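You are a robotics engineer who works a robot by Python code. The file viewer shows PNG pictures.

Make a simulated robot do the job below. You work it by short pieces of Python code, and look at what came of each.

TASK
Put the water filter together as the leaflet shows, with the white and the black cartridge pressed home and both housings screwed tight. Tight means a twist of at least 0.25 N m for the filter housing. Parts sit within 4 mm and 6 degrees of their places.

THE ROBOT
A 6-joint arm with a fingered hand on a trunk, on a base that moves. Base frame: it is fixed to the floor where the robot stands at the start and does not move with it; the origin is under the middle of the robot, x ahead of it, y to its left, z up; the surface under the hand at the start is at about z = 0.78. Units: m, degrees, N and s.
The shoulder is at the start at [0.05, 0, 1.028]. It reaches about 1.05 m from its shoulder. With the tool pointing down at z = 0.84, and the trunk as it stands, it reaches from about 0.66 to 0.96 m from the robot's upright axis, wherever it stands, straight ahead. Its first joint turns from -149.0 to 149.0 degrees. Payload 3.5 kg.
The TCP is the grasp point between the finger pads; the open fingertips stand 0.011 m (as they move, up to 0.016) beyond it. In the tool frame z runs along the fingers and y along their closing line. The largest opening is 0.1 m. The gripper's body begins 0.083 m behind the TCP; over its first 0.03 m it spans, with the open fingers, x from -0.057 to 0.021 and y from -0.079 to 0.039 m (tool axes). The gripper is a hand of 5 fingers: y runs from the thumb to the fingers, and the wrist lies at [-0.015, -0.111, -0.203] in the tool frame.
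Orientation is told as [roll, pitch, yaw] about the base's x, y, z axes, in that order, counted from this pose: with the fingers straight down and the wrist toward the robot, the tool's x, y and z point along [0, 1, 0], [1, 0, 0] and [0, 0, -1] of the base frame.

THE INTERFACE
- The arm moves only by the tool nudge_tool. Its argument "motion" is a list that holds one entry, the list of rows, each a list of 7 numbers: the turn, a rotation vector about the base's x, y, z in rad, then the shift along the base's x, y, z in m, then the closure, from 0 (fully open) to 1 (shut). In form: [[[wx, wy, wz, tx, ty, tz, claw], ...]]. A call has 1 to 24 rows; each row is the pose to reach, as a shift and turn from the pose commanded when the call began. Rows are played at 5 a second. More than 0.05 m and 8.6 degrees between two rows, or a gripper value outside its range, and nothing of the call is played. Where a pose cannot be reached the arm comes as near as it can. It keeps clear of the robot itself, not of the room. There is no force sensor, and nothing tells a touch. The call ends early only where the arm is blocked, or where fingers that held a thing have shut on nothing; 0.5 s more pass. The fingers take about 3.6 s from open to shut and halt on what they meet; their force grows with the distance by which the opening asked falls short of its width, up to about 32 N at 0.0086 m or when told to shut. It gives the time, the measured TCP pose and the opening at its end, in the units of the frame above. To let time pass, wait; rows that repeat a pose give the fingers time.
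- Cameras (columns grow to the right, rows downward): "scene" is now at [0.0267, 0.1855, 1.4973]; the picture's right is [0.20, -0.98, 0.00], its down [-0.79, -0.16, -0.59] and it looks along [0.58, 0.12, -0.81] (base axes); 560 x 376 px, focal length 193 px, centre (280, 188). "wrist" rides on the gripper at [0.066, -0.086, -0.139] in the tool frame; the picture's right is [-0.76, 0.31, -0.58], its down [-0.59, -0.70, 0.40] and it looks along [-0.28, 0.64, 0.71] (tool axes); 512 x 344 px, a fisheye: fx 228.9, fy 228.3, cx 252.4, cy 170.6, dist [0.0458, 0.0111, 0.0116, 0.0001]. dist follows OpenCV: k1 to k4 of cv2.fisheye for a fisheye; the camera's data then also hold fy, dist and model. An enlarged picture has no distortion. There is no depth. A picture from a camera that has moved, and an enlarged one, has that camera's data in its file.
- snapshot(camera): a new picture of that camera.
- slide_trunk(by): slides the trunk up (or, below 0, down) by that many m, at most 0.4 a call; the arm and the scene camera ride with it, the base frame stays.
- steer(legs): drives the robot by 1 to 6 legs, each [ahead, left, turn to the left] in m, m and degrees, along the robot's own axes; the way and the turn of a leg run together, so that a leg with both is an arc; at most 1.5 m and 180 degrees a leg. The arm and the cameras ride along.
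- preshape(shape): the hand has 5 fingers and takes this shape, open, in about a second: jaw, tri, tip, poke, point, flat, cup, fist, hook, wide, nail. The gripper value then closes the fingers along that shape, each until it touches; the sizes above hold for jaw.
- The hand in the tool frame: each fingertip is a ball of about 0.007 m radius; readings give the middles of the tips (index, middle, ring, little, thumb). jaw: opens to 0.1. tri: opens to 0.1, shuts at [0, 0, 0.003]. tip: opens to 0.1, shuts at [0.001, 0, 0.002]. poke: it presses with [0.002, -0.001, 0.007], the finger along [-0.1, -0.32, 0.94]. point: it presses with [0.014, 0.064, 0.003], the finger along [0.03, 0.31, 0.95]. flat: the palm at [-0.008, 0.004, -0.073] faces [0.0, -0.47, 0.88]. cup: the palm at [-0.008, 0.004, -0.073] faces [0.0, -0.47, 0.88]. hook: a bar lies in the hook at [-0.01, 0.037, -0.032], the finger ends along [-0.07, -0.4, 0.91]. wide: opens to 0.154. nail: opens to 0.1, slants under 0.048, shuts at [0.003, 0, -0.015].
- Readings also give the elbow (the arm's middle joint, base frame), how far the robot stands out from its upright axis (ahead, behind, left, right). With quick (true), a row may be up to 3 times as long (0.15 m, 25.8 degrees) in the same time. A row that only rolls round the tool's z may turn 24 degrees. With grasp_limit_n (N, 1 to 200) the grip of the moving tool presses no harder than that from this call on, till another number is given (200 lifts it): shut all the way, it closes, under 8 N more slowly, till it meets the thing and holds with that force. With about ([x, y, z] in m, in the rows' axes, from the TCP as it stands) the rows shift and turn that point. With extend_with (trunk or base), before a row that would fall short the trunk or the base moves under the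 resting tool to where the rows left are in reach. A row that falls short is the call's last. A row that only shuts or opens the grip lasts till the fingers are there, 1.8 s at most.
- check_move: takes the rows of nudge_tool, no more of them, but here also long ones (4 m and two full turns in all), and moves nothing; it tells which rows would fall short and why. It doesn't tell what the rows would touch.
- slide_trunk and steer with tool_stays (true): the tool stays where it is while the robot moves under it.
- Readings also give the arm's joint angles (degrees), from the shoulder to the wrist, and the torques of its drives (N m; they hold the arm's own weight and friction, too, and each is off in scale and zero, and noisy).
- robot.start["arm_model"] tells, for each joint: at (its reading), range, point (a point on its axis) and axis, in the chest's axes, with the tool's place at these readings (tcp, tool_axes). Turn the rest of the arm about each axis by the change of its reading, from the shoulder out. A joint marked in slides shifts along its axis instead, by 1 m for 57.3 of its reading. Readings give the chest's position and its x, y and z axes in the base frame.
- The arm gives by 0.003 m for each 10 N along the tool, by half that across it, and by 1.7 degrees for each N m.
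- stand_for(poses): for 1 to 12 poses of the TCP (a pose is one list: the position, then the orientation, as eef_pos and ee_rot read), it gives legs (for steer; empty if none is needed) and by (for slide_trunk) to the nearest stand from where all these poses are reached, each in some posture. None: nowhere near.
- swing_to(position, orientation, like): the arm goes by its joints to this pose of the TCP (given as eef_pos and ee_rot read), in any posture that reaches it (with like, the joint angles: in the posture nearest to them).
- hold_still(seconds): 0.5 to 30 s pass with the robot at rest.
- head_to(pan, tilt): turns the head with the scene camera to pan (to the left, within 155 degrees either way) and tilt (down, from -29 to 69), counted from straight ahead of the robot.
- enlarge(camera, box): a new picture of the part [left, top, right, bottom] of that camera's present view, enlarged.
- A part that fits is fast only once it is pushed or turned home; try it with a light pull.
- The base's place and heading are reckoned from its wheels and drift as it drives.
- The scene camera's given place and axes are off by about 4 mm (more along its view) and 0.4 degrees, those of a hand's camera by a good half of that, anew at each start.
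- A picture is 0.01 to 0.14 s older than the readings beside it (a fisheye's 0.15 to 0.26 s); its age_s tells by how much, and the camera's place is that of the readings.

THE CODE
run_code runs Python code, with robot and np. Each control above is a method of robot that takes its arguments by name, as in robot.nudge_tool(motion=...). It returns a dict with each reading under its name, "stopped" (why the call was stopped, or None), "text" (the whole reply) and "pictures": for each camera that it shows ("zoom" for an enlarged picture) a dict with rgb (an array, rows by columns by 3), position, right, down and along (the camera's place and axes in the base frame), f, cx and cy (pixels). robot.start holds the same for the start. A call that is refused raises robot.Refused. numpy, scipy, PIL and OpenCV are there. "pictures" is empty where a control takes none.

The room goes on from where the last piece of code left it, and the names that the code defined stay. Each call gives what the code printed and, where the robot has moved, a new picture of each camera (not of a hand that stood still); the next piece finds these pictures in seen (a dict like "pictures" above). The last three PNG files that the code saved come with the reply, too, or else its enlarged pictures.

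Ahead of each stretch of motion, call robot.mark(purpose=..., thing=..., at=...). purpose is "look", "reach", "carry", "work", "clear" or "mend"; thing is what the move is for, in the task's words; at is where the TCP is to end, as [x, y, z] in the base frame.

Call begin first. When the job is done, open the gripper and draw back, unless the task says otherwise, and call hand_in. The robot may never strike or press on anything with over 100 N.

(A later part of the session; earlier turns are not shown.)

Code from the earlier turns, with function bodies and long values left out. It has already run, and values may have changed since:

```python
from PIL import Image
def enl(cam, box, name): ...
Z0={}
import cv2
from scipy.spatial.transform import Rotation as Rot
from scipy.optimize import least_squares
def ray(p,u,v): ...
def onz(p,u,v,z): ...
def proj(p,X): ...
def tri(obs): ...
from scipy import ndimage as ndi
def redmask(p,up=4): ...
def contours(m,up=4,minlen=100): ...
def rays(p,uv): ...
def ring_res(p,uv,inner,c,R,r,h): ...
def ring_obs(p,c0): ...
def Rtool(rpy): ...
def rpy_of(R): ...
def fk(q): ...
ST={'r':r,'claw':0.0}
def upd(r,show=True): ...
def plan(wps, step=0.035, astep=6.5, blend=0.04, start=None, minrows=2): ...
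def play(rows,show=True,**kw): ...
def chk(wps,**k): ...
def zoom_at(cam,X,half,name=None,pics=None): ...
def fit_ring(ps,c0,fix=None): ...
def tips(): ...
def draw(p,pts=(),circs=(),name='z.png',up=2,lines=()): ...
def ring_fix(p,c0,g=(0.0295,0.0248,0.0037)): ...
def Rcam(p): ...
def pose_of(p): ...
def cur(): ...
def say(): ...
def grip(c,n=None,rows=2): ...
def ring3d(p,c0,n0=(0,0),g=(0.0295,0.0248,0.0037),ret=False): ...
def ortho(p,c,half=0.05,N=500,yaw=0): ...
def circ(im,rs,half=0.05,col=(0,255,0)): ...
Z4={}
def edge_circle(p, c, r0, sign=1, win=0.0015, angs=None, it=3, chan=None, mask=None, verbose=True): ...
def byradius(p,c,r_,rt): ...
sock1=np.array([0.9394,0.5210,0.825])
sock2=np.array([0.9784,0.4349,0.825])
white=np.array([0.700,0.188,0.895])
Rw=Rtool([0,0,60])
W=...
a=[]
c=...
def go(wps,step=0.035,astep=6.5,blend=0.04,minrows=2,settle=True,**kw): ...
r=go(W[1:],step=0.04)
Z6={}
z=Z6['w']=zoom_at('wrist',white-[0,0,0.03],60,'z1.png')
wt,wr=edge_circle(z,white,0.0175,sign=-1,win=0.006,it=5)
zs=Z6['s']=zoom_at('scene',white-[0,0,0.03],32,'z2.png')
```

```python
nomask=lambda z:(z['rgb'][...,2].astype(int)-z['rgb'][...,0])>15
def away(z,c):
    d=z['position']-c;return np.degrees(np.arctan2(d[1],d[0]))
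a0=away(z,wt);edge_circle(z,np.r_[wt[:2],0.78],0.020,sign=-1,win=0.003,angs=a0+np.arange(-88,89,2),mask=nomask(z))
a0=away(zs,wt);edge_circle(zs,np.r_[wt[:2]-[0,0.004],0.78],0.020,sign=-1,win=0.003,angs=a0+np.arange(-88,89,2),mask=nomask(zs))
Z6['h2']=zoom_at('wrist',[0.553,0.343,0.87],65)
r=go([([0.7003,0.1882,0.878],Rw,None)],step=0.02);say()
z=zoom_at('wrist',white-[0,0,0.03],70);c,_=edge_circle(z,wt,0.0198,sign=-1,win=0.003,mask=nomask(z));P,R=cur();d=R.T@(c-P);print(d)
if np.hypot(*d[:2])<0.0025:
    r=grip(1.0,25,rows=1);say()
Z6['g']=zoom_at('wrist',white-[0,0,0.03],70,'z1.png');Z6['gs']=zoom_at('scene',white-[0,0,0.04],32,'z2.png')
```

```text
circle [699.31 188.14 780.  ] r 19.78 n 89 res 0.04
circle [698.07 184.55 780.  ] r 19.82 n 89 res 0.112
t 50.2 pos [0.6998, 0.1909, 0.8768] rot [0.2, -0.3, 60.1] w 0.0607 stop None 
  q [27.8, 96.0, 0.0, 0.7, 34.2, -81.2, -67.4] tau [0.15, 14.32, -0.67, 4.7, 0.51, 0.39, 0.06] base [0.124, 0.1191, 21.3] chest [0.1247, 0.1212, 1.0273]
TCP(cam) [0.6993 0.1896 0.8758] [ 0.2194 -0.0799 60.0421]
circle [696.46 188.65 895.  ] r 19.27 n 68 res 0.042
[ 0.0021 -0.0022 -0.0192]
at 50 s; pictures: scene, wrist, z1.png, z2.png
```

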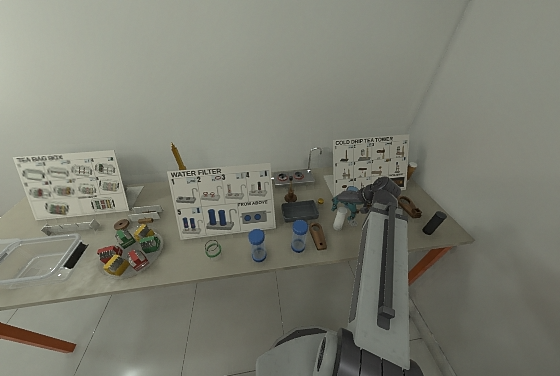

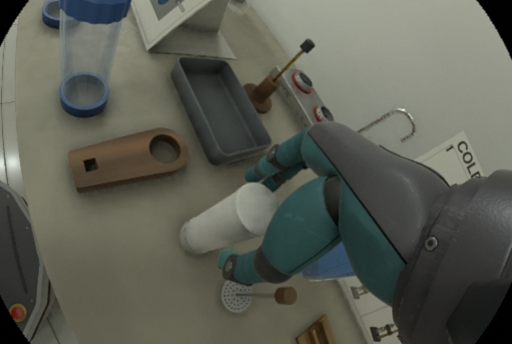

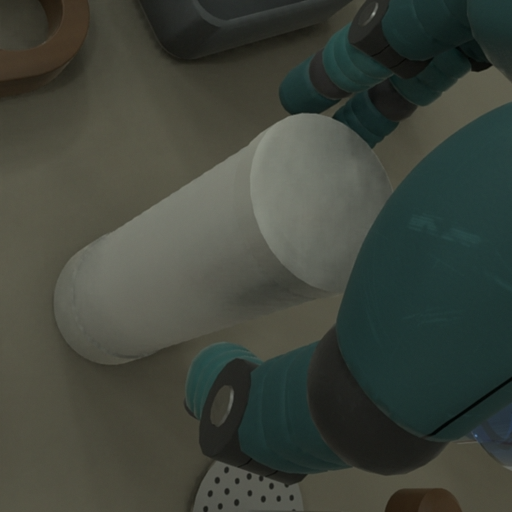

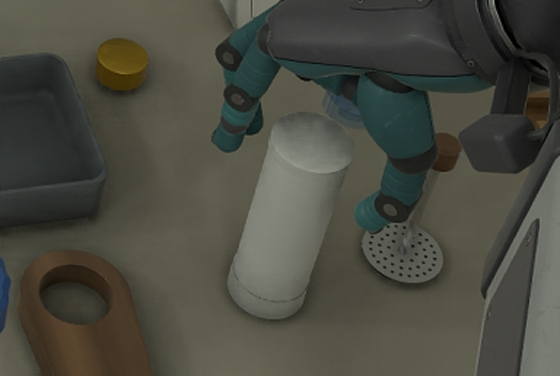

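```python
print(R.T@(byradius(z,c,0.01927,0.01978)-P))
r=grip(1.0,25,rows=1);say()
def cyl_fit(views,c0,ax0,Rr,L,sign=-1,win=0.003,it=4,name=None,chan=None,maskf=None,zr=None,ends=(1,1),free_off=True):
    # c0: middle of the lower end, ax0: axis upward. views[0] is trusted, the others get a free 2D shift.
    x=np.r_[c0,np.array(ax0[:2])/ax0[2],np.tile([0,-0.004],len(views)-1)]
    def model(x,k):
        a=np.r_[x[3:5],1];a/=np.linalg.norm(a);c=x[:3]+(np.r_[x[3+2*k:5+2*k],0] if k else 0)
        o=views[k]['position']-c;e1=o-(o@a)*a;D=np.linalg.norm(e1);e1/=D;e2=np.cross(a,e1);th=np.arccos(Rr/D)
        hs=np.linspace(*(zr or (0.002,L-0.002)),40)
        t=[np.full(40,th),np.full(40,-th)];h=[hs,hs]
        if ends[0]: t.append(np.linspace(-th,th,50));h.append(np.zeros(50))
        if ends[1]: t.append(np.linspace(th,2*np.pi-th,40));h.append(np.full(40,L))
        t=np.concatenate(t);h=np.concatenate(h)
        N=np.outer(np.cos(t),e1)+np.outer(np.sin(t),e2);X=c+np.outer(h,a)+Rr*N
        T=np.cross(a,N);T[:80]=a
        return X,N,T
    G=[];M=[]
    for p in views:
        rgb=p['rgb'].astype(np.float32);G.append(cv2.GaussianBlur(rgb.mean(2) if chan is None else chan(rgb),(0,0),0.8))
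        sm=cv2.GaussianBlur(rgb,(0,0),1.0)
        M.append(((sm.max(2)-sm.min(2))>0.4*sm.max(2)+2) if maskf is None else maskf(sm))
    for i in range(it):
        obs=[]
        for k,p in enumerate(views):
            X,N,T=model(x,k);uv=proj(p,X);tt=proj(p,X+1e-4*T)-uv;tt/=np.linalg.norm(tt,axis=1)[:,None]
            n=np.c_[-tt[:,1],tt[:,0]];n*=np.sign(((proj(p,X+1e-4*N)-uv)*n).sum(1))[:,None]
            sc=p['f']/((X-p['position'])@p['along']);s=np.linspace(-1,1,61)[None,:]*np.maximum(3,win*sc)[:,None]
            q=uv[:,None,:]+s[...,None]*n[:,None,:]
            I=ndi.map_coordinates(G[k],[q[...,1]-.5,q[...,0]-.5],order=1,cval=np.nan)
            bad=ndi.map_coordinates(M[k].astype(float),[q[...,1]-.5,q[...,0]-.5],order=0,cval=1).max(1)>0
            g=np.nan_to_num(np.gradient(I,axis=1));g=abs(g) if sign==0 else sign*g
            j=g.argmax(1);w=g.max(1);ok=(~bad)&(j>1)&(j<59)&(w>0.2*np.percentile(w[~bad],75))
            obs.append((q[np.arange(len(j)),j],n,ok,sc))
        def f(x): return np.concatenate([(((proj(p,model(x,k)[0])-o[0])*o[1]).sum(1))[o[2]] for k,(p,o) in enumerate(zip(views,obs))])
        s=least_squares(f,x,loss='cauchy',f_scale=1.5 if i==0 else 0.6,x_scale=np.r_[[.001]*3,.01,.01,[.001]*(len(x)-5)]);x=s.x;win=max(win*0.6,0.001)
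    a=np.r_[x[3:5],1];a/=np.linalg.norm(a)
    print('cyl foot',np.round(x[:3]*1000,2),'lean deg (x,y)',np.round(np.degrees(x[3:5]),2),'off',np.round(x[5:]*1000,2),'n',[int(o[2].sum()) for o in obs],'res px',round(np.median(abs(s.fun)),2))
    if name:
        ims=[]
        for k,p in enumerate(views):
            im=np.clip(p['rgb']*1.6,0,255).astype(np.uint8).copy()
            for (u,v),ok in zip(proj(p,model(x,k)[0])-.5,obs[k][2]): cv2.circle(im,(int(round(u)),int(round(v))),1,(0,255,0) if ok else (255,0,255),-1)
            ims.append(np.pad(im,((0,512-im.shape[0]),(0,0),(0,0))))
        Image.fromarray(np.hstack(ims)).save(name)
    ST['off']=x[5:]
    return x[:3],a
robot.mark(purpose='carry',thing='white cartridge',at=[0.9394,0.521,0.905])
P,R=cur()
r=go([(P+[0,0,0.035],None,None)],step=0.018);say();P,R=cur()
zw=zoom_at('wrist',P-[0,0,0.03],65);zs=zoom_at('scene',P-[0,0,0.04],32)
cf,ax=cyl_fit([zw,zs],P-[0,0,0.098],[0,0,1],0.0198,0.115,name='z1.png',win=0.005)
print('tool foot',R.T@(cf-P),'axis',R.T@ax)
```

```text
[ 0.0004  0.     -0.0161]
t 52.7 pos [0.6999, 0.1909, 0.8771] rot [0.1, -0.3, 60.1] w 0.0296 stop None 
  q [27.8, 96.0, 0.0, 0.7, 34.1, -81.2, -67.4] tau [-0.21, 14.49, -0.81, 4.76, 0.57, 0.27, 0.1] base [0.124, 0.1191, 21.3] chest [0.1247, 0.1212, 1.0273]
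[[0.0088, 0.0208, 0.004], [-0.0088, 0.0174, 0.0032], [-0.0229, -0.0185, -0.046], [-0.0317, -0.0172, -0.0539], [0.0001, -0.0258, 0.0029]]
TCP(cam) [0.6994 0.1895 0.876 ] [ 0.1553 -0.0753 60.0168]
t 53.9 pos [0.6999, 0.188, 0.9113] rot [0.1, -0.3, 60.1] w 0.0275 stop None 
  q [27.9, 100.0, 0.0, 1.0, 33.9, -84.5, -65.2] tau [-0.11, 15.07, -1.75, 5.68, 0.59, 0.28, 0.1] base [0.124, 0.1191, 21.3] chest [0.1247, 0.1212, 1.0273]
TCP(cam) [0.6997 0.1882 0.9112] [ 0.1646 -0.1649 60.0772]
cyl foot [698.04 187.42 814.28] lean deg (x,y) [1.32 0.25] off [-1.55 -4.23] n [128, 149] res px 0.44
tool foot [ 0.0008 -0.0018  0.0969] axis [-0.015   0.0181 -0.9997]
at 54 s; pictures: scene, wrist, z1.png
```

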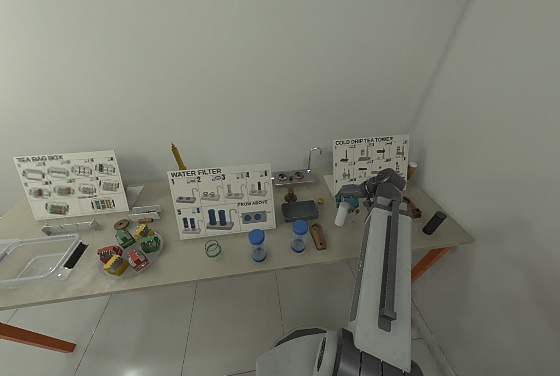

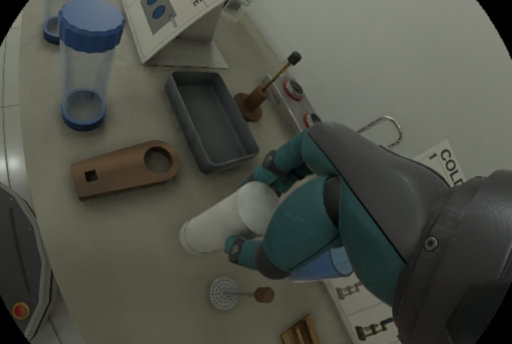

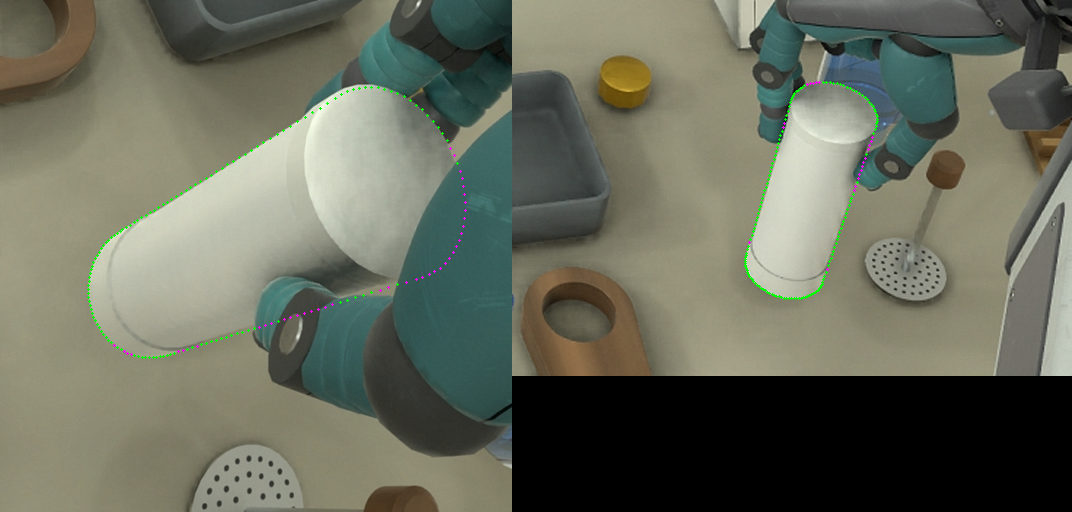

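```python
def upright(axis_tool,yaw):
    Rr_=Rtool([0,0,yaw]);a=Rr_@axis_tool;v=np.cross(a,[0,0,1]);return Rot.from_rotvec(v/np.linalg.norm(v)*np.arcsin(np.linalg.norm(v))).as_matrix()@Rr_
ft=R.T@(cf-P);at=R.T@ax
Rt=upright(at,52);goal=sock1+[0,0,0.022]-Rt@ft
r=go([([0.735,0.225,0.975],None,None),([0.89,0.37,1.0],Rt,None),([goal[0]-0.004,goal[1]-0.015,0.985],Rt,None),(goal,Rt,None)],step=0.035);say();P,R=cur()
zw=zoom_at('wrist',P-[0,0,0.04],68);zs=zoom_at('scene',P-[0,0,0.055],27)
cf,ax=cyl_fit([zw,zs],P+R@ft,[0,0,1],0.0198,0.115,name='z1.png',win=0.003)
print('tool foot',R.T@(cf-P),'axis',R.T@ax)
z=zoom_at('wrist',sock1,30,'z2.png');z2_=zoom_at('wrist',sock2,36,'z3.png')
```

```text
t 58.4 pos [0.9398, 0.5224, 0.9446] rot [-1.1, -1.1, 51.9] w 0.0275 stop None 
  q [-0.6, 98.9, 0.0, 16.6, 18.9, -65.7, -32.9] tau [-0.48, 22.54, -1.14, 5.11, 0.18, 0.74, -0.01] base [0.124, 0.1191, 21.3] chest [0.1244, 0.1218, 1.0286]
TCP(cam) [0.9386 0.523  0.9454] [-0.9815 -0.9202 51.8413]
cyl foot [940.87 523.32 842.34] lean deg (x,y) [2.86 0.83] off [ 2.57 -5.57] n [109, 109] res px 0.53
tool foot [ 0.0002 -0.      0.103 ] axis [-0.0474  0.0583 -0.9972]
at 58 s; pictures: scene, wrist, z1.png, z2.png, z3.png
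```

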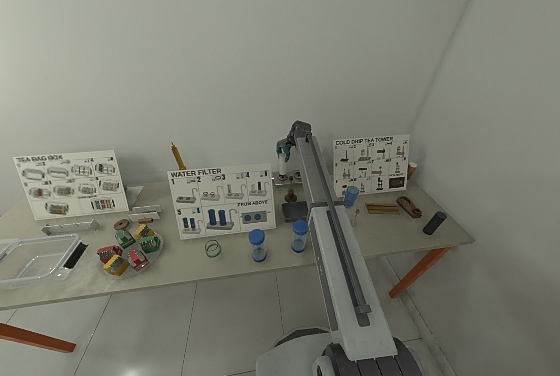

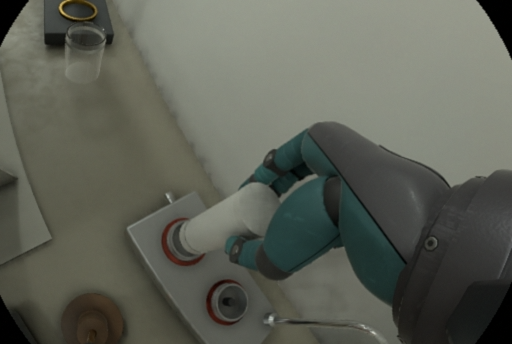

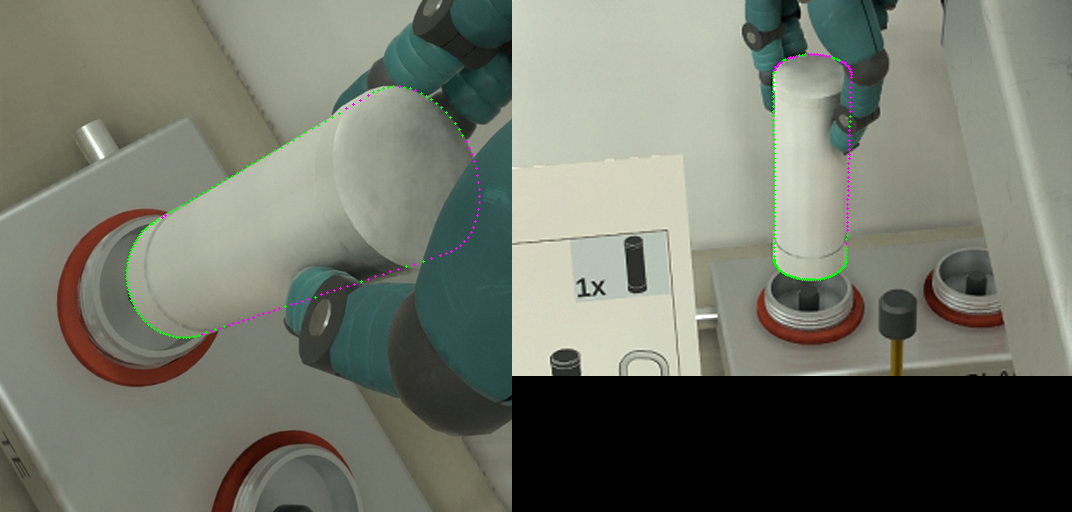

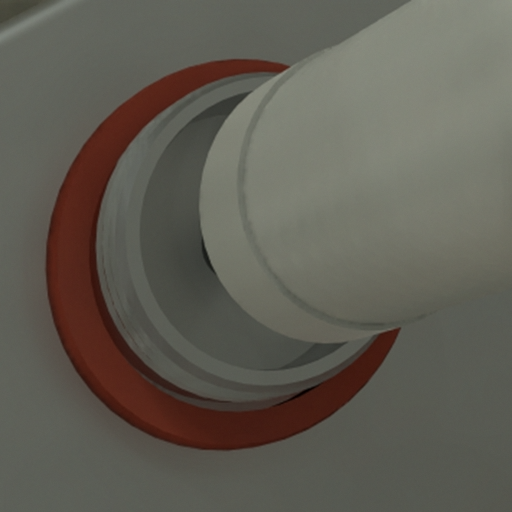

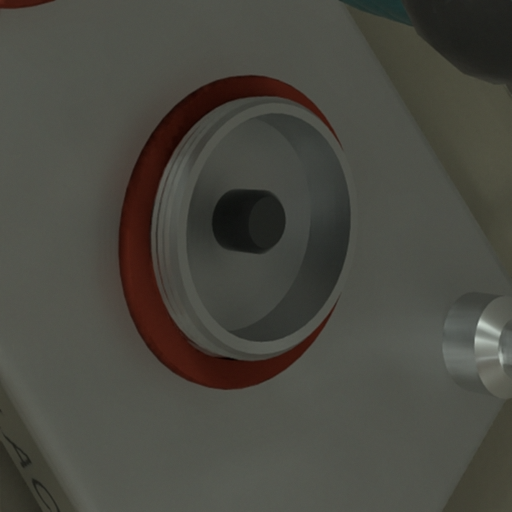

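```python
sat=lambda z:(lambda sm:(sm.max(2)-sm.min(2))>0.4*sm.max(2)+2)(cv2.GaussianBlur(z['rgb'].astype(np.float32),(0,0),1.0))
a0=away(z,sock1)
cs,rs=edge_circle(z,sock1,0.02105,angs=a0+np.arange(-105,106,2),win=0.002);print(byradius(z,cs,rs,0.02107))
cs2,rs2=edge_circle(z2_,sock2,0.02105);print(byradius(z2_,cs2,rs2,0.02107))
f0=P+R@ft;print('pred foot',f0,'top',f0+R@at*0.115)
cb,rb=edge_circle(z,f0,0.0198,sign=-1,angs=a0+np.arange(-78,79,2),mask=sat(z));print(byradius(z,cb,rb,0.01978))
ct,rt=edge_circle(zw,f0+R@at*0.115,0.0198,sign=-1,mask=np.zeros((512,512),bool),win=0.001);print(byradius(zw,ct,rt,0.01978))
zs=zoom_at('scene',sock1+[0,0,0.015],16)
css,_=edge_circle(zs,sock1-[0,0.004,0],0.02105,angs=away(zs,sock1)+np.arange(-110,111,2),win=0.002)
cbs,_=edge_circle(zs,f0-[0,0.004,0],0.0198,sign=-1,angs=away(zs,sock1)+np.arange(-85,86,2),win=0.002,mask=sat(zs))
draw(zw,[],[(ct,rt),(cb,rb),(cs,rs)],'z1.png')
```

```text
circle [939.98 523.17 825.  ] r 21.25 n 101 res 0.025
[0.939  0.5229 0.8272]
circle [979.87 436.27 825.  ] r 21.25 n 120 res 0.027
[0.9786 0.4368 0.8272]
pred foot [0.9392 0.5223 0.8485] top [0.9391 0.5226 0.9635]
circle [938.7  522.85 848.46] r 19.63 n 79 res 0.026
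[0.9395 0.5231 0.8467]
circle [938.55 522.25 963.46] r 20.25 n 70 res 0.101
[0.936  0.5216 0.9662]
circle [939.45 517.16 825.  ] r 21.05 n 109 res 0.104
circle [935.58 516.02 848.46] r 19.1 n 73 res 0.143
at 58 s; pictures: z1.png
```

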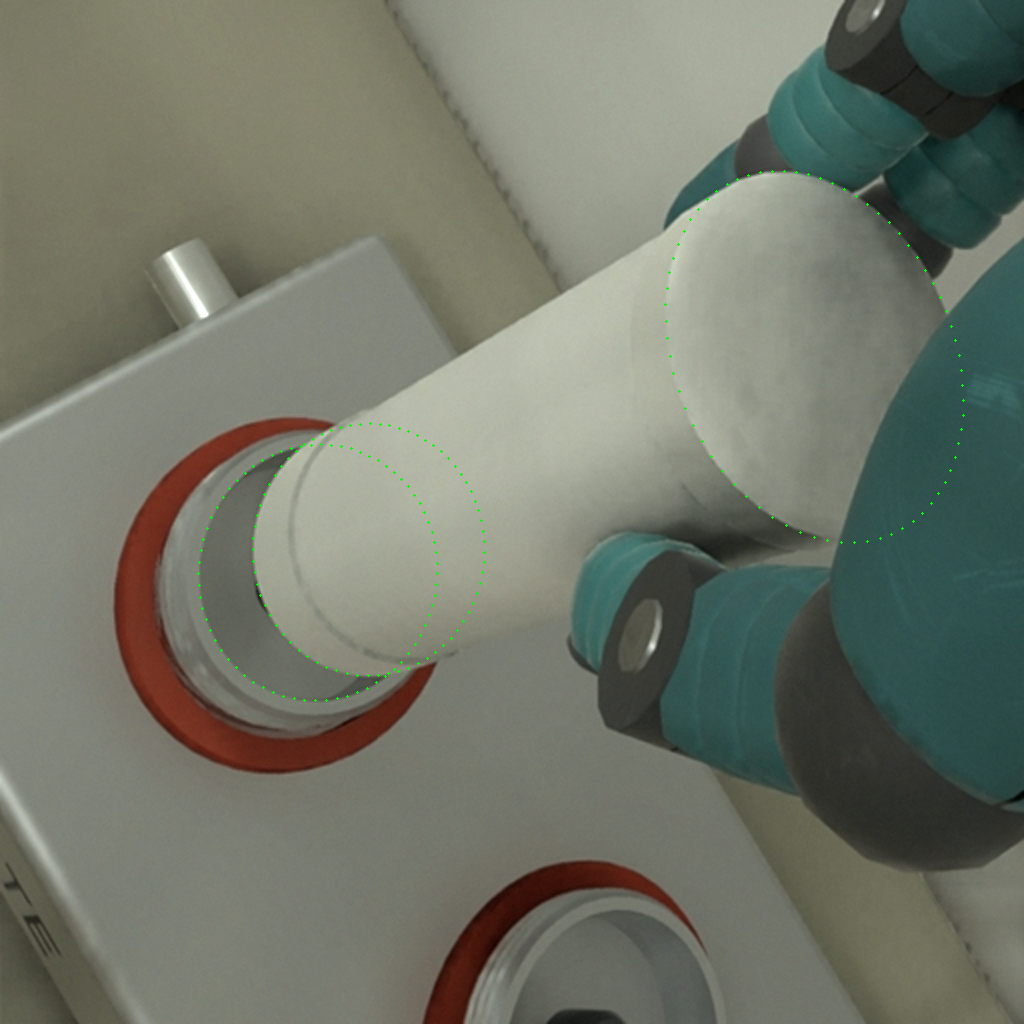

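```python
P0_=P.copy()
r=go([(P+[-0.0006,-0.0002,-0.029],None,None)],step=0.008);say();P,R=cur()
def insp(sock,half=30,n=('z1.png','z2.png')):
    z=zoom_at('wrist',sock,half,n[0]);zs=zoom_at('scene',sock+[0,0,0.04],27,n[1]);return z,zs
z,zs=insp(sock1)
ct,rt=edge_circle(zs,np.r_[css[:2],0.9305],0.0198,sign=-1,win=0.003,mask=sat(zs))
```

```text
t 60.3 pos [0.9386, 0.5222, 0.9166] rot [-1.0, -1.1, 51.8] w 0.0266 stop None 
  q [-0.6, 96.8, 0.0, 16.3, 19.3, -63.5, -33.7] tau [-0.52, 18.38, -1.56, 3.23, -0.07, 0.22, 0.16] base [0.124, 0.1191, 21.3] chest [0.1241, 0.1216, 1.0286]
TCP(cam) [0.938  0.5216 0.9153] [-0.984  -1.1682 51.7887]
circle [940.15 519.34 930.5 ] r 19.36 n 58 res 0.298
at 60 s; pictures: scene, wrist, z1.png, z2.png
```

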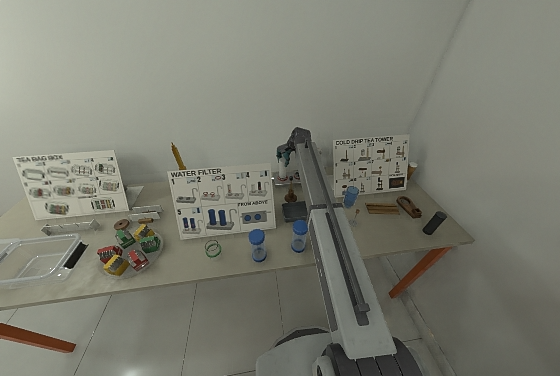

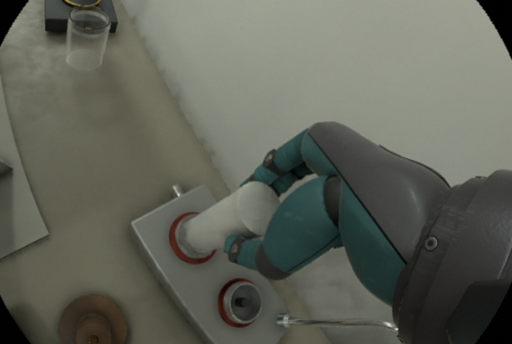

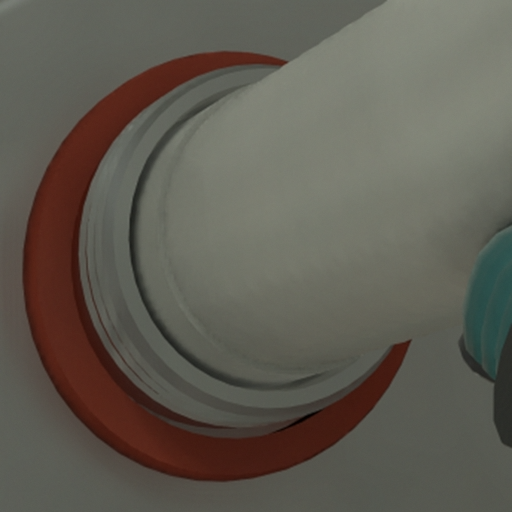

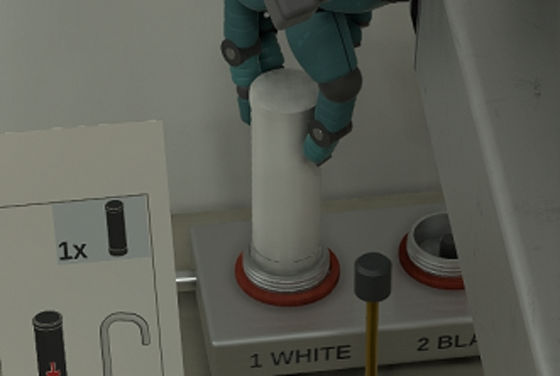

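```python
robot.mark(purpose='work',thing='white cartridge',at=[0.938,0.5216,0.905])
r=go([(P+[0,0,-0.016],None,None)],step=0.004,grasp_limit_n=32);say();P,R=cur();print(r['fingertips'])
z,zs=insp(sock1)
zw=zoom_at('wrist',P-[0,0,0.04],68)
ct,rt=edge_circle(zw,P+[-0.001,-0.001,0.019],0.0198,sign=-1,mask=np.zeros((512,512),bool),win=0.002);print(byradius(zw,ct,rt,0.01978))
z2_=zoom_at('wrist',sock2,36);cs2,rs2=edge_circle(z2_,sock2,0.02105);print(byradius(z2_,cs2,rs2,0.02107))
draw(zs,[],[(np.r_[css[:2],0.922],0.0198)],'z3.png')
```

```text
t 61.9 pos [0.9382, 0.5207, 0.9086] rot [-1.1, -1.3, 51.7] w 0.0236 stop None 
  q [-0.6, 96.0, 0.0, 16.3, 19.4, -62.7, -34.0] tau [-0.34, 5.15, -1.37, 0.42, -1.08, -1.43, 0.06] base [0.124, 0.1191, 21.3] chest [0.1235, 0.1209, 1.0278]
TCP(cam) [0.9382 0.5223 0.9082] [-0.9877 -1.3432 51.6944]
[[0.0104, 0.0197, 0.0032], [-0.0044, 0.0188, 0.0029], [-0.0229, -0.0191, -0.0546], [-0.0323, -0.0163, -0.0631], [0.0001, -0.026, 0.0029]]
circle [935.48 522.31 927.22] r 20.48 n 75 res 0.223
[0.9318 0.5214 0.9312]
circle [979.69 436.77 825.  ] r 21.14 n 120 res 0.026
[0.9792 0.437  0.8257]
at 62 s; pictures: scene, wrist, z1.png, z2.png, z3.png
```

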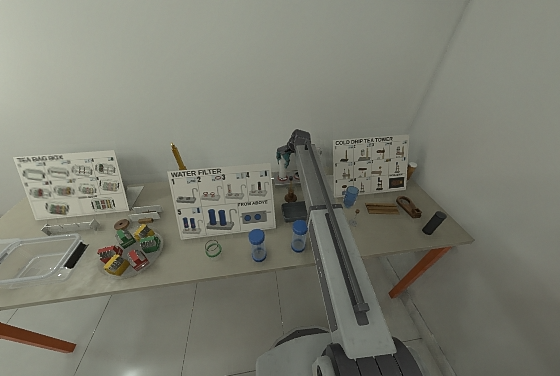

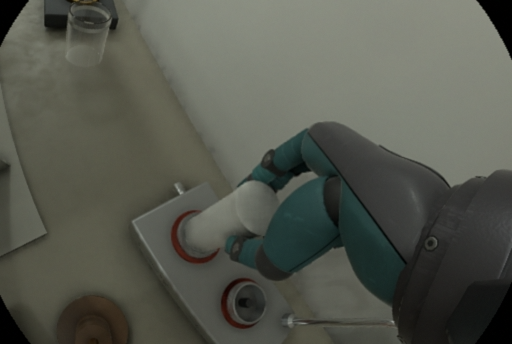

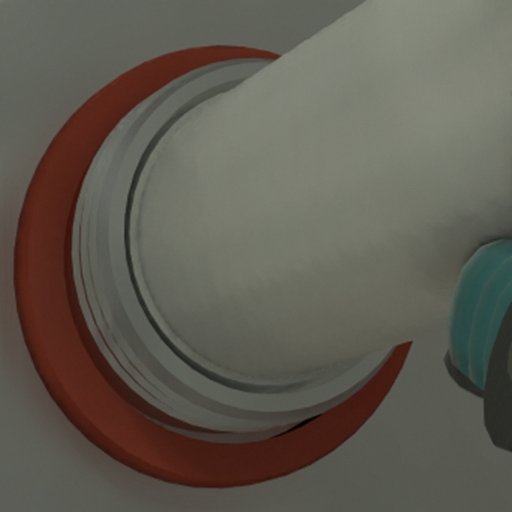

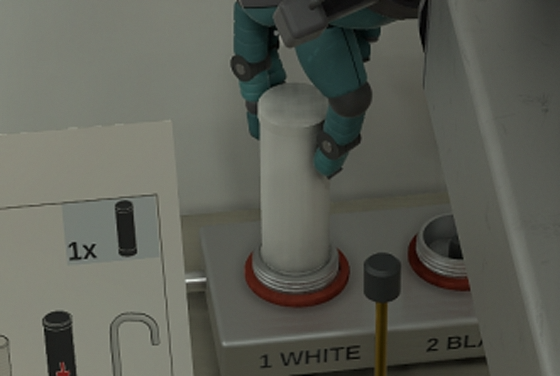

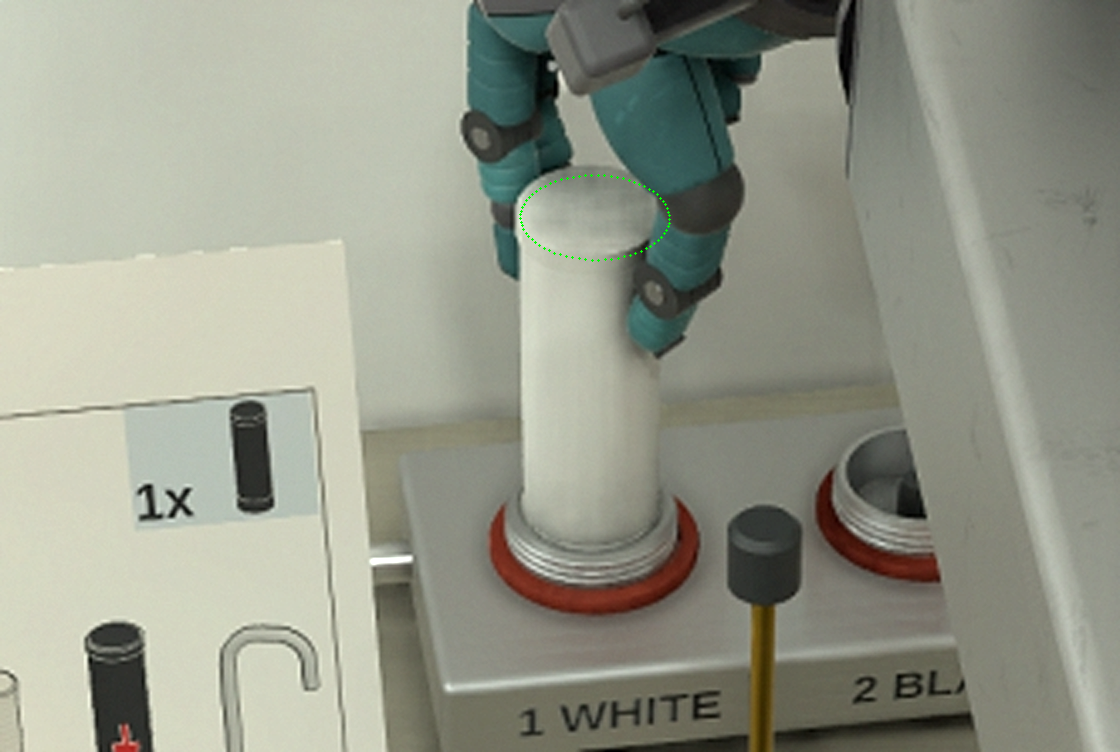

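```python
def profile(p,c,r_,zs_,angs):
    g=p['rgb'].astype(np.float32).mean(2);t=np.radians(angs);out=[]
    for zz in zs_:
        uv=proj(p,np.c_[c[0]+r_*np.cos(t),c[1]+r_*np.sin(t),np.full(len(t),zz)])-.5
        out.append(ndi.map_coordinates(g,[uv[:,1],uv[:,0]],order=1).mean())
    return np.array(out)
zz=np.arange(0.800,0.822,0.00025)
for p,s_ in ((Z4['seat1'],sock1),(Z4['w1'],sock1),(z2_,sock2)):
    c,r_=edge_circle(p,s_,0.02105,verbose=False)
    pr=profile(p,c,r_,zz,away(p,c)+180+np.arange(40,65,1));print('floor',zz[np.argmax(abs(np.gradient(pr)))])
# band height on the standing white cartridge
p=Z6['w'];c=np.array([0.69931,0.18814,0.78]);zz=np.arange(0.783,0.805,0.00025)
pr=profile(p,c,0.0198,zz,away(p,c)+np.arange(-40,40,1));print(np.round(pr[::2],1));print('band',zz[np.argmin(pr-ndi.median_filter(pr,21))]-0.78)
c,r_=edge_circle(z,sock1,0.02105,angs=away(z,sock1)+np.arange(-95,96,2),win=0.002)
zz=np.arange(0.822,0.836,0.00025);pr=profile(z,c,0.0198,zz,away(z,c)+np.arange(-40,40,1));print(np.round(pr[::2],1))
```

```text
floor 0.8079999999999992
floor 0.8079999999999992
floor 0.8082499999999991
[88.2 88.3 88.4 88.5 88.7 89.  89.3 89.7 90.1 90.5 90.9 91.3 91.6 91.9 92.2 92.5 92.6 92.7 92.7 92.5 92.4 92.7 93.6 94.8 96.  96.8 97.  96.8 96.3 95.6 95.
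 94.6 94.6 94.9 95.2 95.5 95.7 95.9 96.1 96.3 96.6 96.9 97.2 97.5 97.7]
band 0.018749999999998268
circle [940.14 523.23 825.  ] r 21.1 n 89 res 0.028
[ 47.   40.6  47.8  76.2 101.7 101.8 100.1  97.3  90.   86.8  88.8  92.2  94.7  96.   96.5  97.1  97.4  97.5  97.8  98.1  98.6  98.9  99.3  99.7  99.9 100.2
 100.5 100.8 101. ]
at 62 s; pictures: none, as the robot has not moved
```

```python
def band(sock,name='z1.png'):
    z=zoom_at('wrist',sock,30,name);c,r_=edge_circle(z,sock,0.02105,angs=away(z,sock)+np.arange(-95,96,2),win=0.002)
    zz=np.arange(0.822,0.836,0.0005);print(np.round(profile(z,c,0.0198*r_/0.02107,zz,away(z,c)+np.arange(-40,40,1)),0));return z
r=go([(P+[0,0,-0.005],None,None)],step=0.003);say();P,R=cur();print(r['fingertips'])
z=band(sock1)
zs=zoom_at('scene',sock1+[0,0,0.04],27)
css,_=edge_circle(zs,css,0.02105,angs=away(zs,sock1)+np.arange(-90,91,2),win=0.002)
draw(zs,[],[(np.r_[css[:2],0.923],0.0198),(css,0.021)],'z3.png')
```

```text
t 63.0 pos [0.9407, 0.5218, 0.9081] rot [-1.0, -1.6, 51.7] w 0.0246 stop None 
  q [-0.5, 95.9, 0.0, 16.3, 19.5, -62.4, -34.0] tau [-0.83, -2.28, -1.48, -2.03, -1.56, -2.45, -0.14] base [0.124, 0.1191, 21.3] chest [0.1244, 0.1214, 1.0273]
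TCP(cam) [0.939  0.5218 0.9056] [-0.9435 -1.5966 51.5599]
[[0.0107, 0.0193, 0.0033], [-0.0044, 0.0188, 0.0029], [-0.0229, -0.0191, -0.0546], [-0.0323, -0.0163, -0.0631], [-0.0013, -0.0252, 0.0015]]
circle [939.2  522.61 825.  ] r 20.92 n 89 res 0.024
[45. 32. 37. 46. 71. 90. 89. 88. 85. 78. 77. 79. 82. 85. 86. 86. 87. 87. 87. 87. 88. 88. 88. 89. 89. 89. 90. 90. 90.]
circle [936.81 516.72 825.  ] r 20.36 n 83 res 0.215
at 63 s; pictures: scene, wrist, z1.png, z3.png
```

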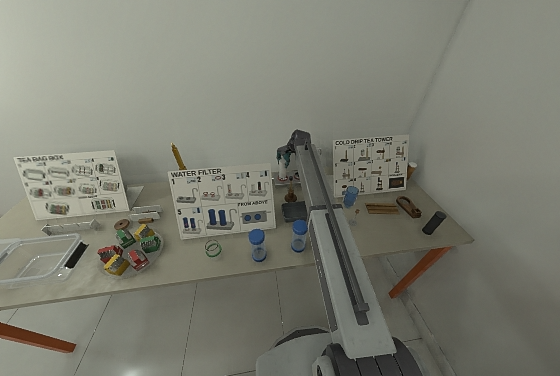

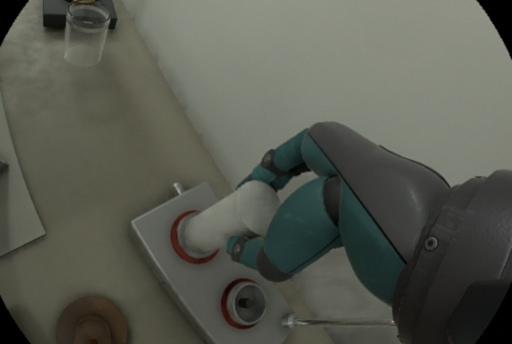

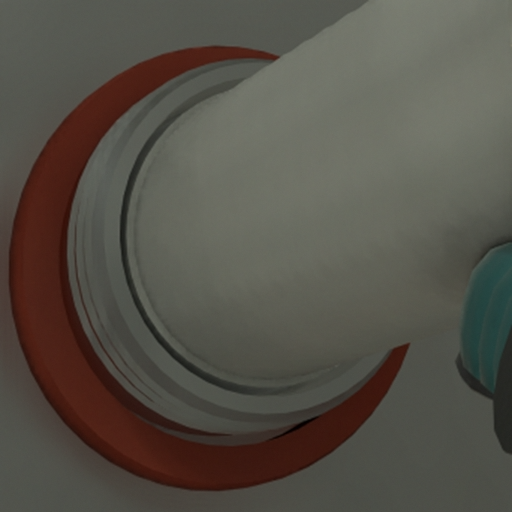

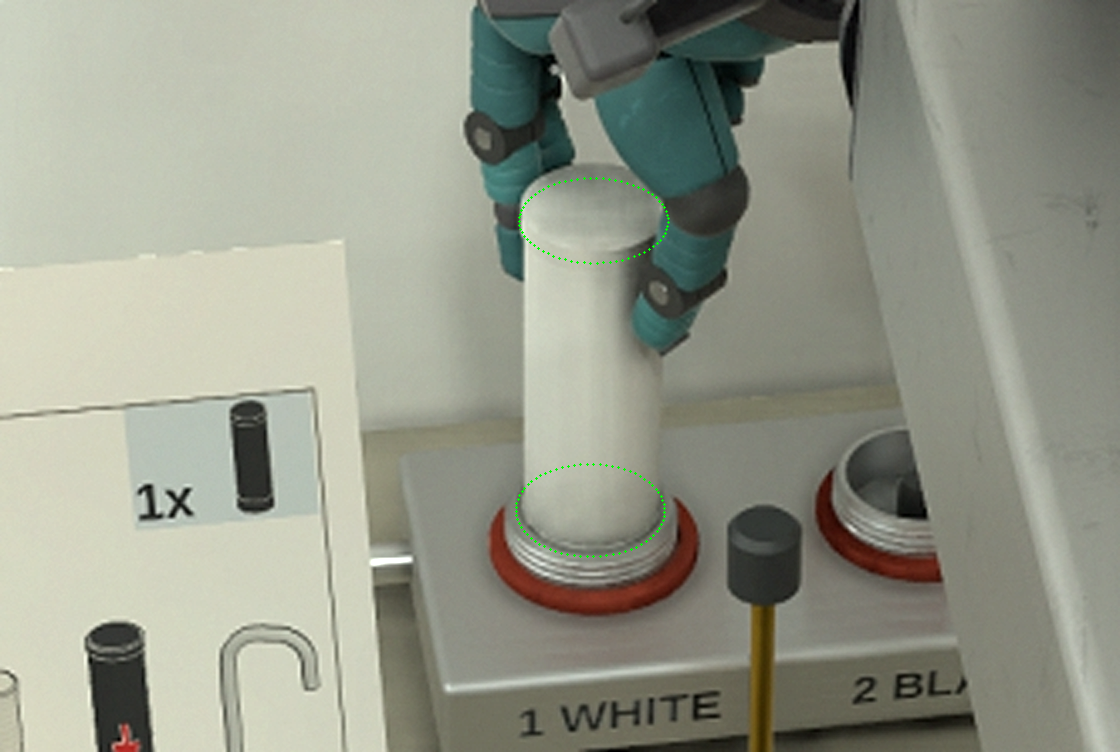

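```python
r=go([(P+[0,0,0.0135],None,None)],step=0.006);say();P,R=cur()
z=band(sock1)
```

```text
t 64.1 pos [0.9395, 0.5222, 0.9088] rot [-0.9, -1.0, 51.7] w 0.0241 stop None 
  q [-0.6, 96.2, 0.0, 16.3, 19.3, -63.0, -33.8] tau [0.44, 19.63, -1.3, 1.0, 0.07, 0.02, 0.07] base [0.124, 0.1191, 21.3] chest [0.1254, 0.1231, 1.0283]
TCP(cam) [0.9404 0.5224 0.9079] [-0.9504 -1.02   51.7313]
circle [940.98 522.48 825.  ] r 21.03 n 89 res 0.025
[ 46.  37.  43.  52.  71.  96. 100.  98.  96.  90.  86.  87.  91.  94.  95.  96.  97.  97.  97.  97.  98.  98.  98.  98.  99.  99. 100. 100. 100.]
at 64 s; pictures: scene, wrist, z1.png
```

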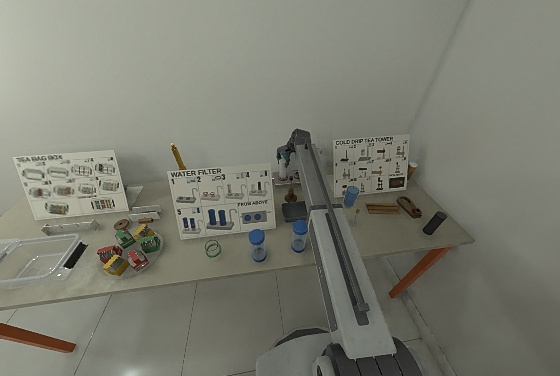

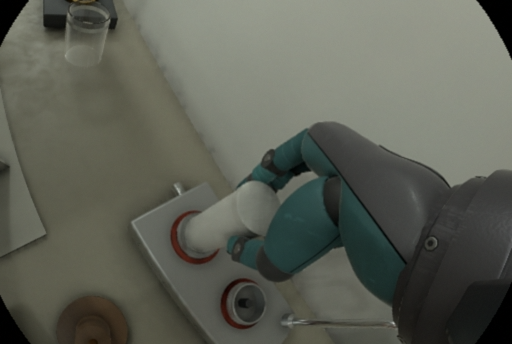

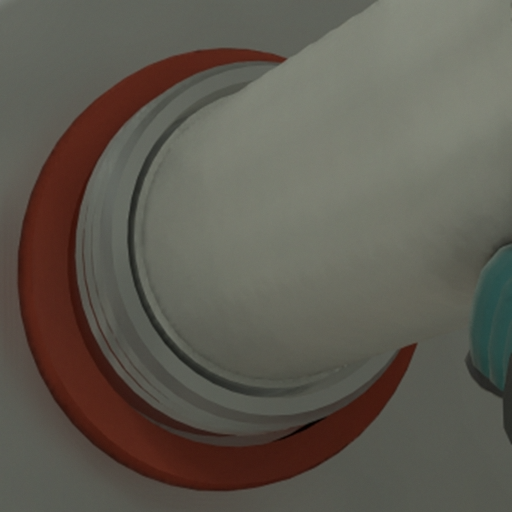

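```python
r=go([(P+[0,0,0.003],None,None)],step=0.006);say();P,R=cur()
z=band(sock1)
```

```text
t 65.0 pos [0.9382, 0.522, 0.9098] rot [-0.9, -1.0, 51.8] w 0.0237 stop None 
  q [-0.6, 96.3, 0.0, 16.3, 19.4, -63.1, -33.9] tau [0.84, 24.74, -1.46, 2.29, 0.42, 0.35, 0.01] base [0.124, 0.1191, 21.3] chest [0.1257, 0.1233, 1.0284]
TCP(cam) [0.9378 0.5223 0.908 ] [-0.9848 -1.0888 51.7305]
circle [938.63 522.48 825.  ] r 21.01 n 89 res 0.027
[45. 35. 41. 49. 68. 94. 98. 96. 94. 88. 83. 84. 87. 90. 91. 92. 92. 93. 93. 93. 94. 94. 94. 95. 95. 95. 95. 96. 96.]
at 65 s; pictures: scene, wrist, z1.png
```

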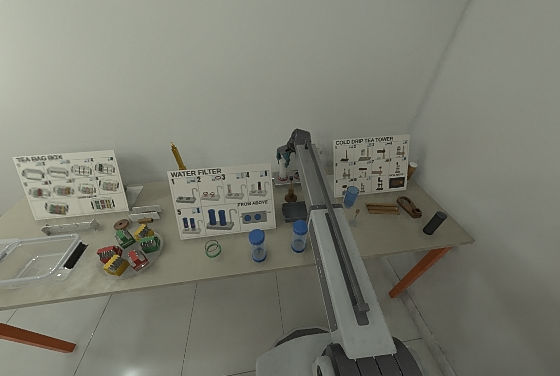

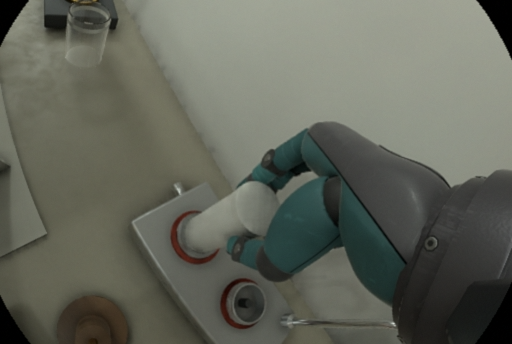

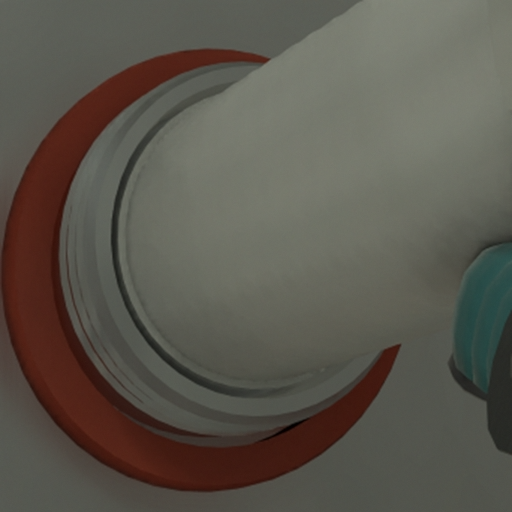

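```python
robot.mark(purpose='clear',thing='white cartridge',at=[0.936,0.518,0.99])
r=play([[0,0,0,0,0,-0.0015,0.8],[0,0,0,0,0,-0.0015,0.38]]);print(r['fingertips'])
P,R=cur()
r=go([([0.937,0.520,0.985],Rtool([0,0,50]),None)],step=0.03);say()
zw=zoom_at('wrist',sock1+[0,0,0.05],55,'z1.png')
ct,rt=edge_circle(zw,np.r_[sock1[:2],0.924],0.0198,sign=-1,mask=sat(zw),win=0.003);print('top',byradius(zw,ct,rt,0.01978))
z2_=zoom_at('wrist',sock2,36);cs2,rs2=edge_circle(z2_,sock2,0.02105);print('rim2',byradius(z2_,cs2,rs2,0.02107))
black=np.array([0.785,-0.204,0.895])
zs=zoom_at('scene',black-[0,0,0.04],45,'z2.png')
cb_,_=edge_circle(zs,black-[0,0.004,0],0.0198,sign=1,mask=sat(zs),win=0.005,angs=away(zs,black)+180+np.arange(-100,101,3),it=4)
zoom_at('scene',sock1+[0,0,0.04],27,'z3.png');
```

```text
t 67.0 pos [0.9383, 0.5214, 0.9098] rot [-1.0, -0.9, 51.9] w 0.0624 stop None 
  q [-0.6, 96.3, 0.0, 16.3, 19.3, -63.3, -33.9] tau [0.47, 21.24, -1.64, 4.15, 0.15, 0.62, 0.13] base [0.124, 0.1191, 21.3] chest [0.1253, 0.1231, 1.0285]
[[0.0085, 0.038, 0.0043], [-0.0082, 0.0372, 0.004], [-0.0228, -0.0169, -0.0415], [-0.0329, -0.0158, -0.0495], [-0.0006, -0.0388, 0.0025]]
t 68.3 pos [0.9364, 0.5183, 0.987] rot [-0.7, 0.0, 50.2] w 0.0625 stop None 
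  q [-0.7, 102.0, 0.0, 17.0, 17.2, -69.1, -29.6] tau [-0.13, 21.96, -1.19, 7.12, 0.16, 0.54, -0.05] base [0.124, 0.1191, 21.3] chest [0.1252, 0.123, 1.0285]
TCP(cam) [0.9367 0.5206 0.9843] [-0.4143 -0.0163 50.0955]
circle [938.21 522.96 924.  ] r 20.44 n 120 res 0.122
top [0.9347 0.5221 0.9304]
circle [978.07 435.48 825.  ] r 21.74 n 31 res 0.339
rim2 [0.9735 0.4374 0.8341]
circle [ 789.37 -210.1   895.  ] r 19.71 n 66 res 0.16
at 68 s; pictures: scene, wrist, z1.png, z2.png, z3.png
```

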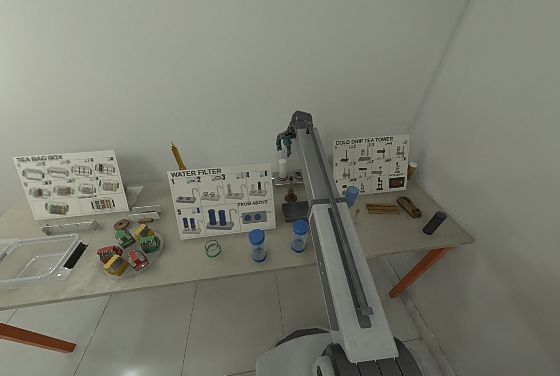

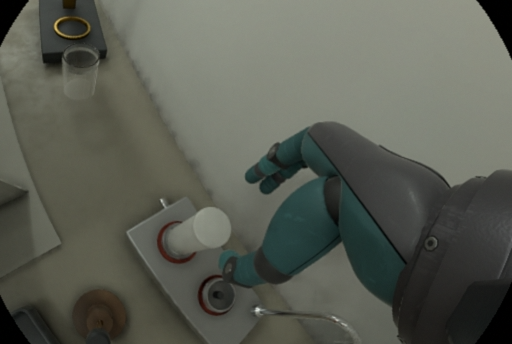

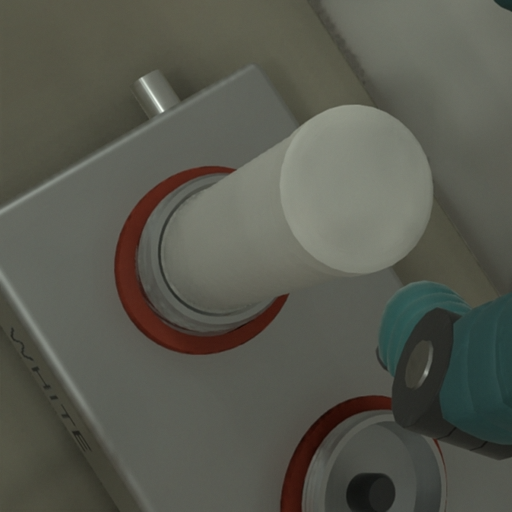

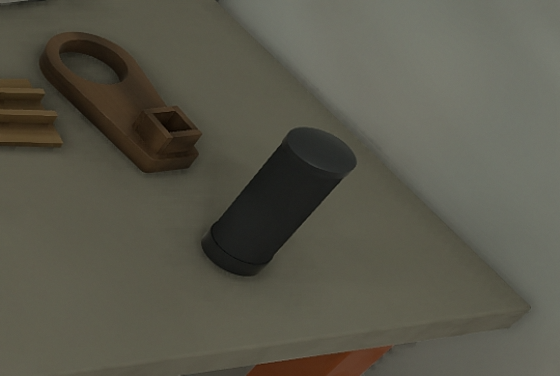

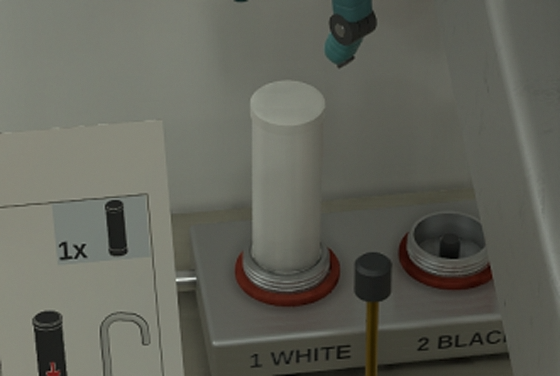

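```python
black=np.array([0.789,-0.206,0.895]);Rb=Rtool([0,0,0])
robot.mark(purpose='reach',thing='black cartridge',at=[0.789,-0.206,0.877])
r=go([([0.87,0.42,1.015],Rtool([0,0,43]),None),([0.80,0.15,1.015],Rtool([0,0,23]),None),([0.789,-0.17,0.99],Rb,None),([0.789,-0.206,0.935],Rb,None)],step=0.044);say()
z=Z6['b']=zoom_at('wrist',black-[0,0,0.03],60,'z1.png')
bt,br=edge_circle(z,black,0.0198,sign=1,win=0.005,it=5,mask=sat(z),angs=away(z,black)+180+np.arange(-100,101,3));print(byradius(z,bt,br,0.01978))
bb,br2=edge_circle(z,np.r_[bt[:2],0.78],0.0198,sign=1,win=0.004,it=5,mask=sat(z),angs=away(z,black)+np.arange(-80,81,3));print(byradius(z,bb,br2,0.01978))
```

```text
t 73.5 pos [0.7885, -0.2048, 0.9374] rot [0.3, -0.1, 0.0] w 0.0625 stop None 
  q [56.7, 100.3, 0.0, 8.6, 21.9, -70.2, -37.2] tau [0.05, 18.43, -1.03, 5.76, 0.23, 0.71, 0.12] base [0.124, 0.1191, 21.3] chest [0.1242, 0.1203, 1.0274]
TCP(cam) [ 0.7894 -0.2038  0.9368] [ 0.4197 -0.1104 -0.098 ]
circle [ 788.81 -204.23  895.  ] r 19.79 n 67 res 0.053
[ 0.7888 -0.2042  0.8951]
circle [ 792.65 -207.13  780.  ] r 20.67 n 54 res 0.032
[ 0.7888 -0.2042  0.7928]
at 74 s; pictures: scene, wrist, z1.png
```

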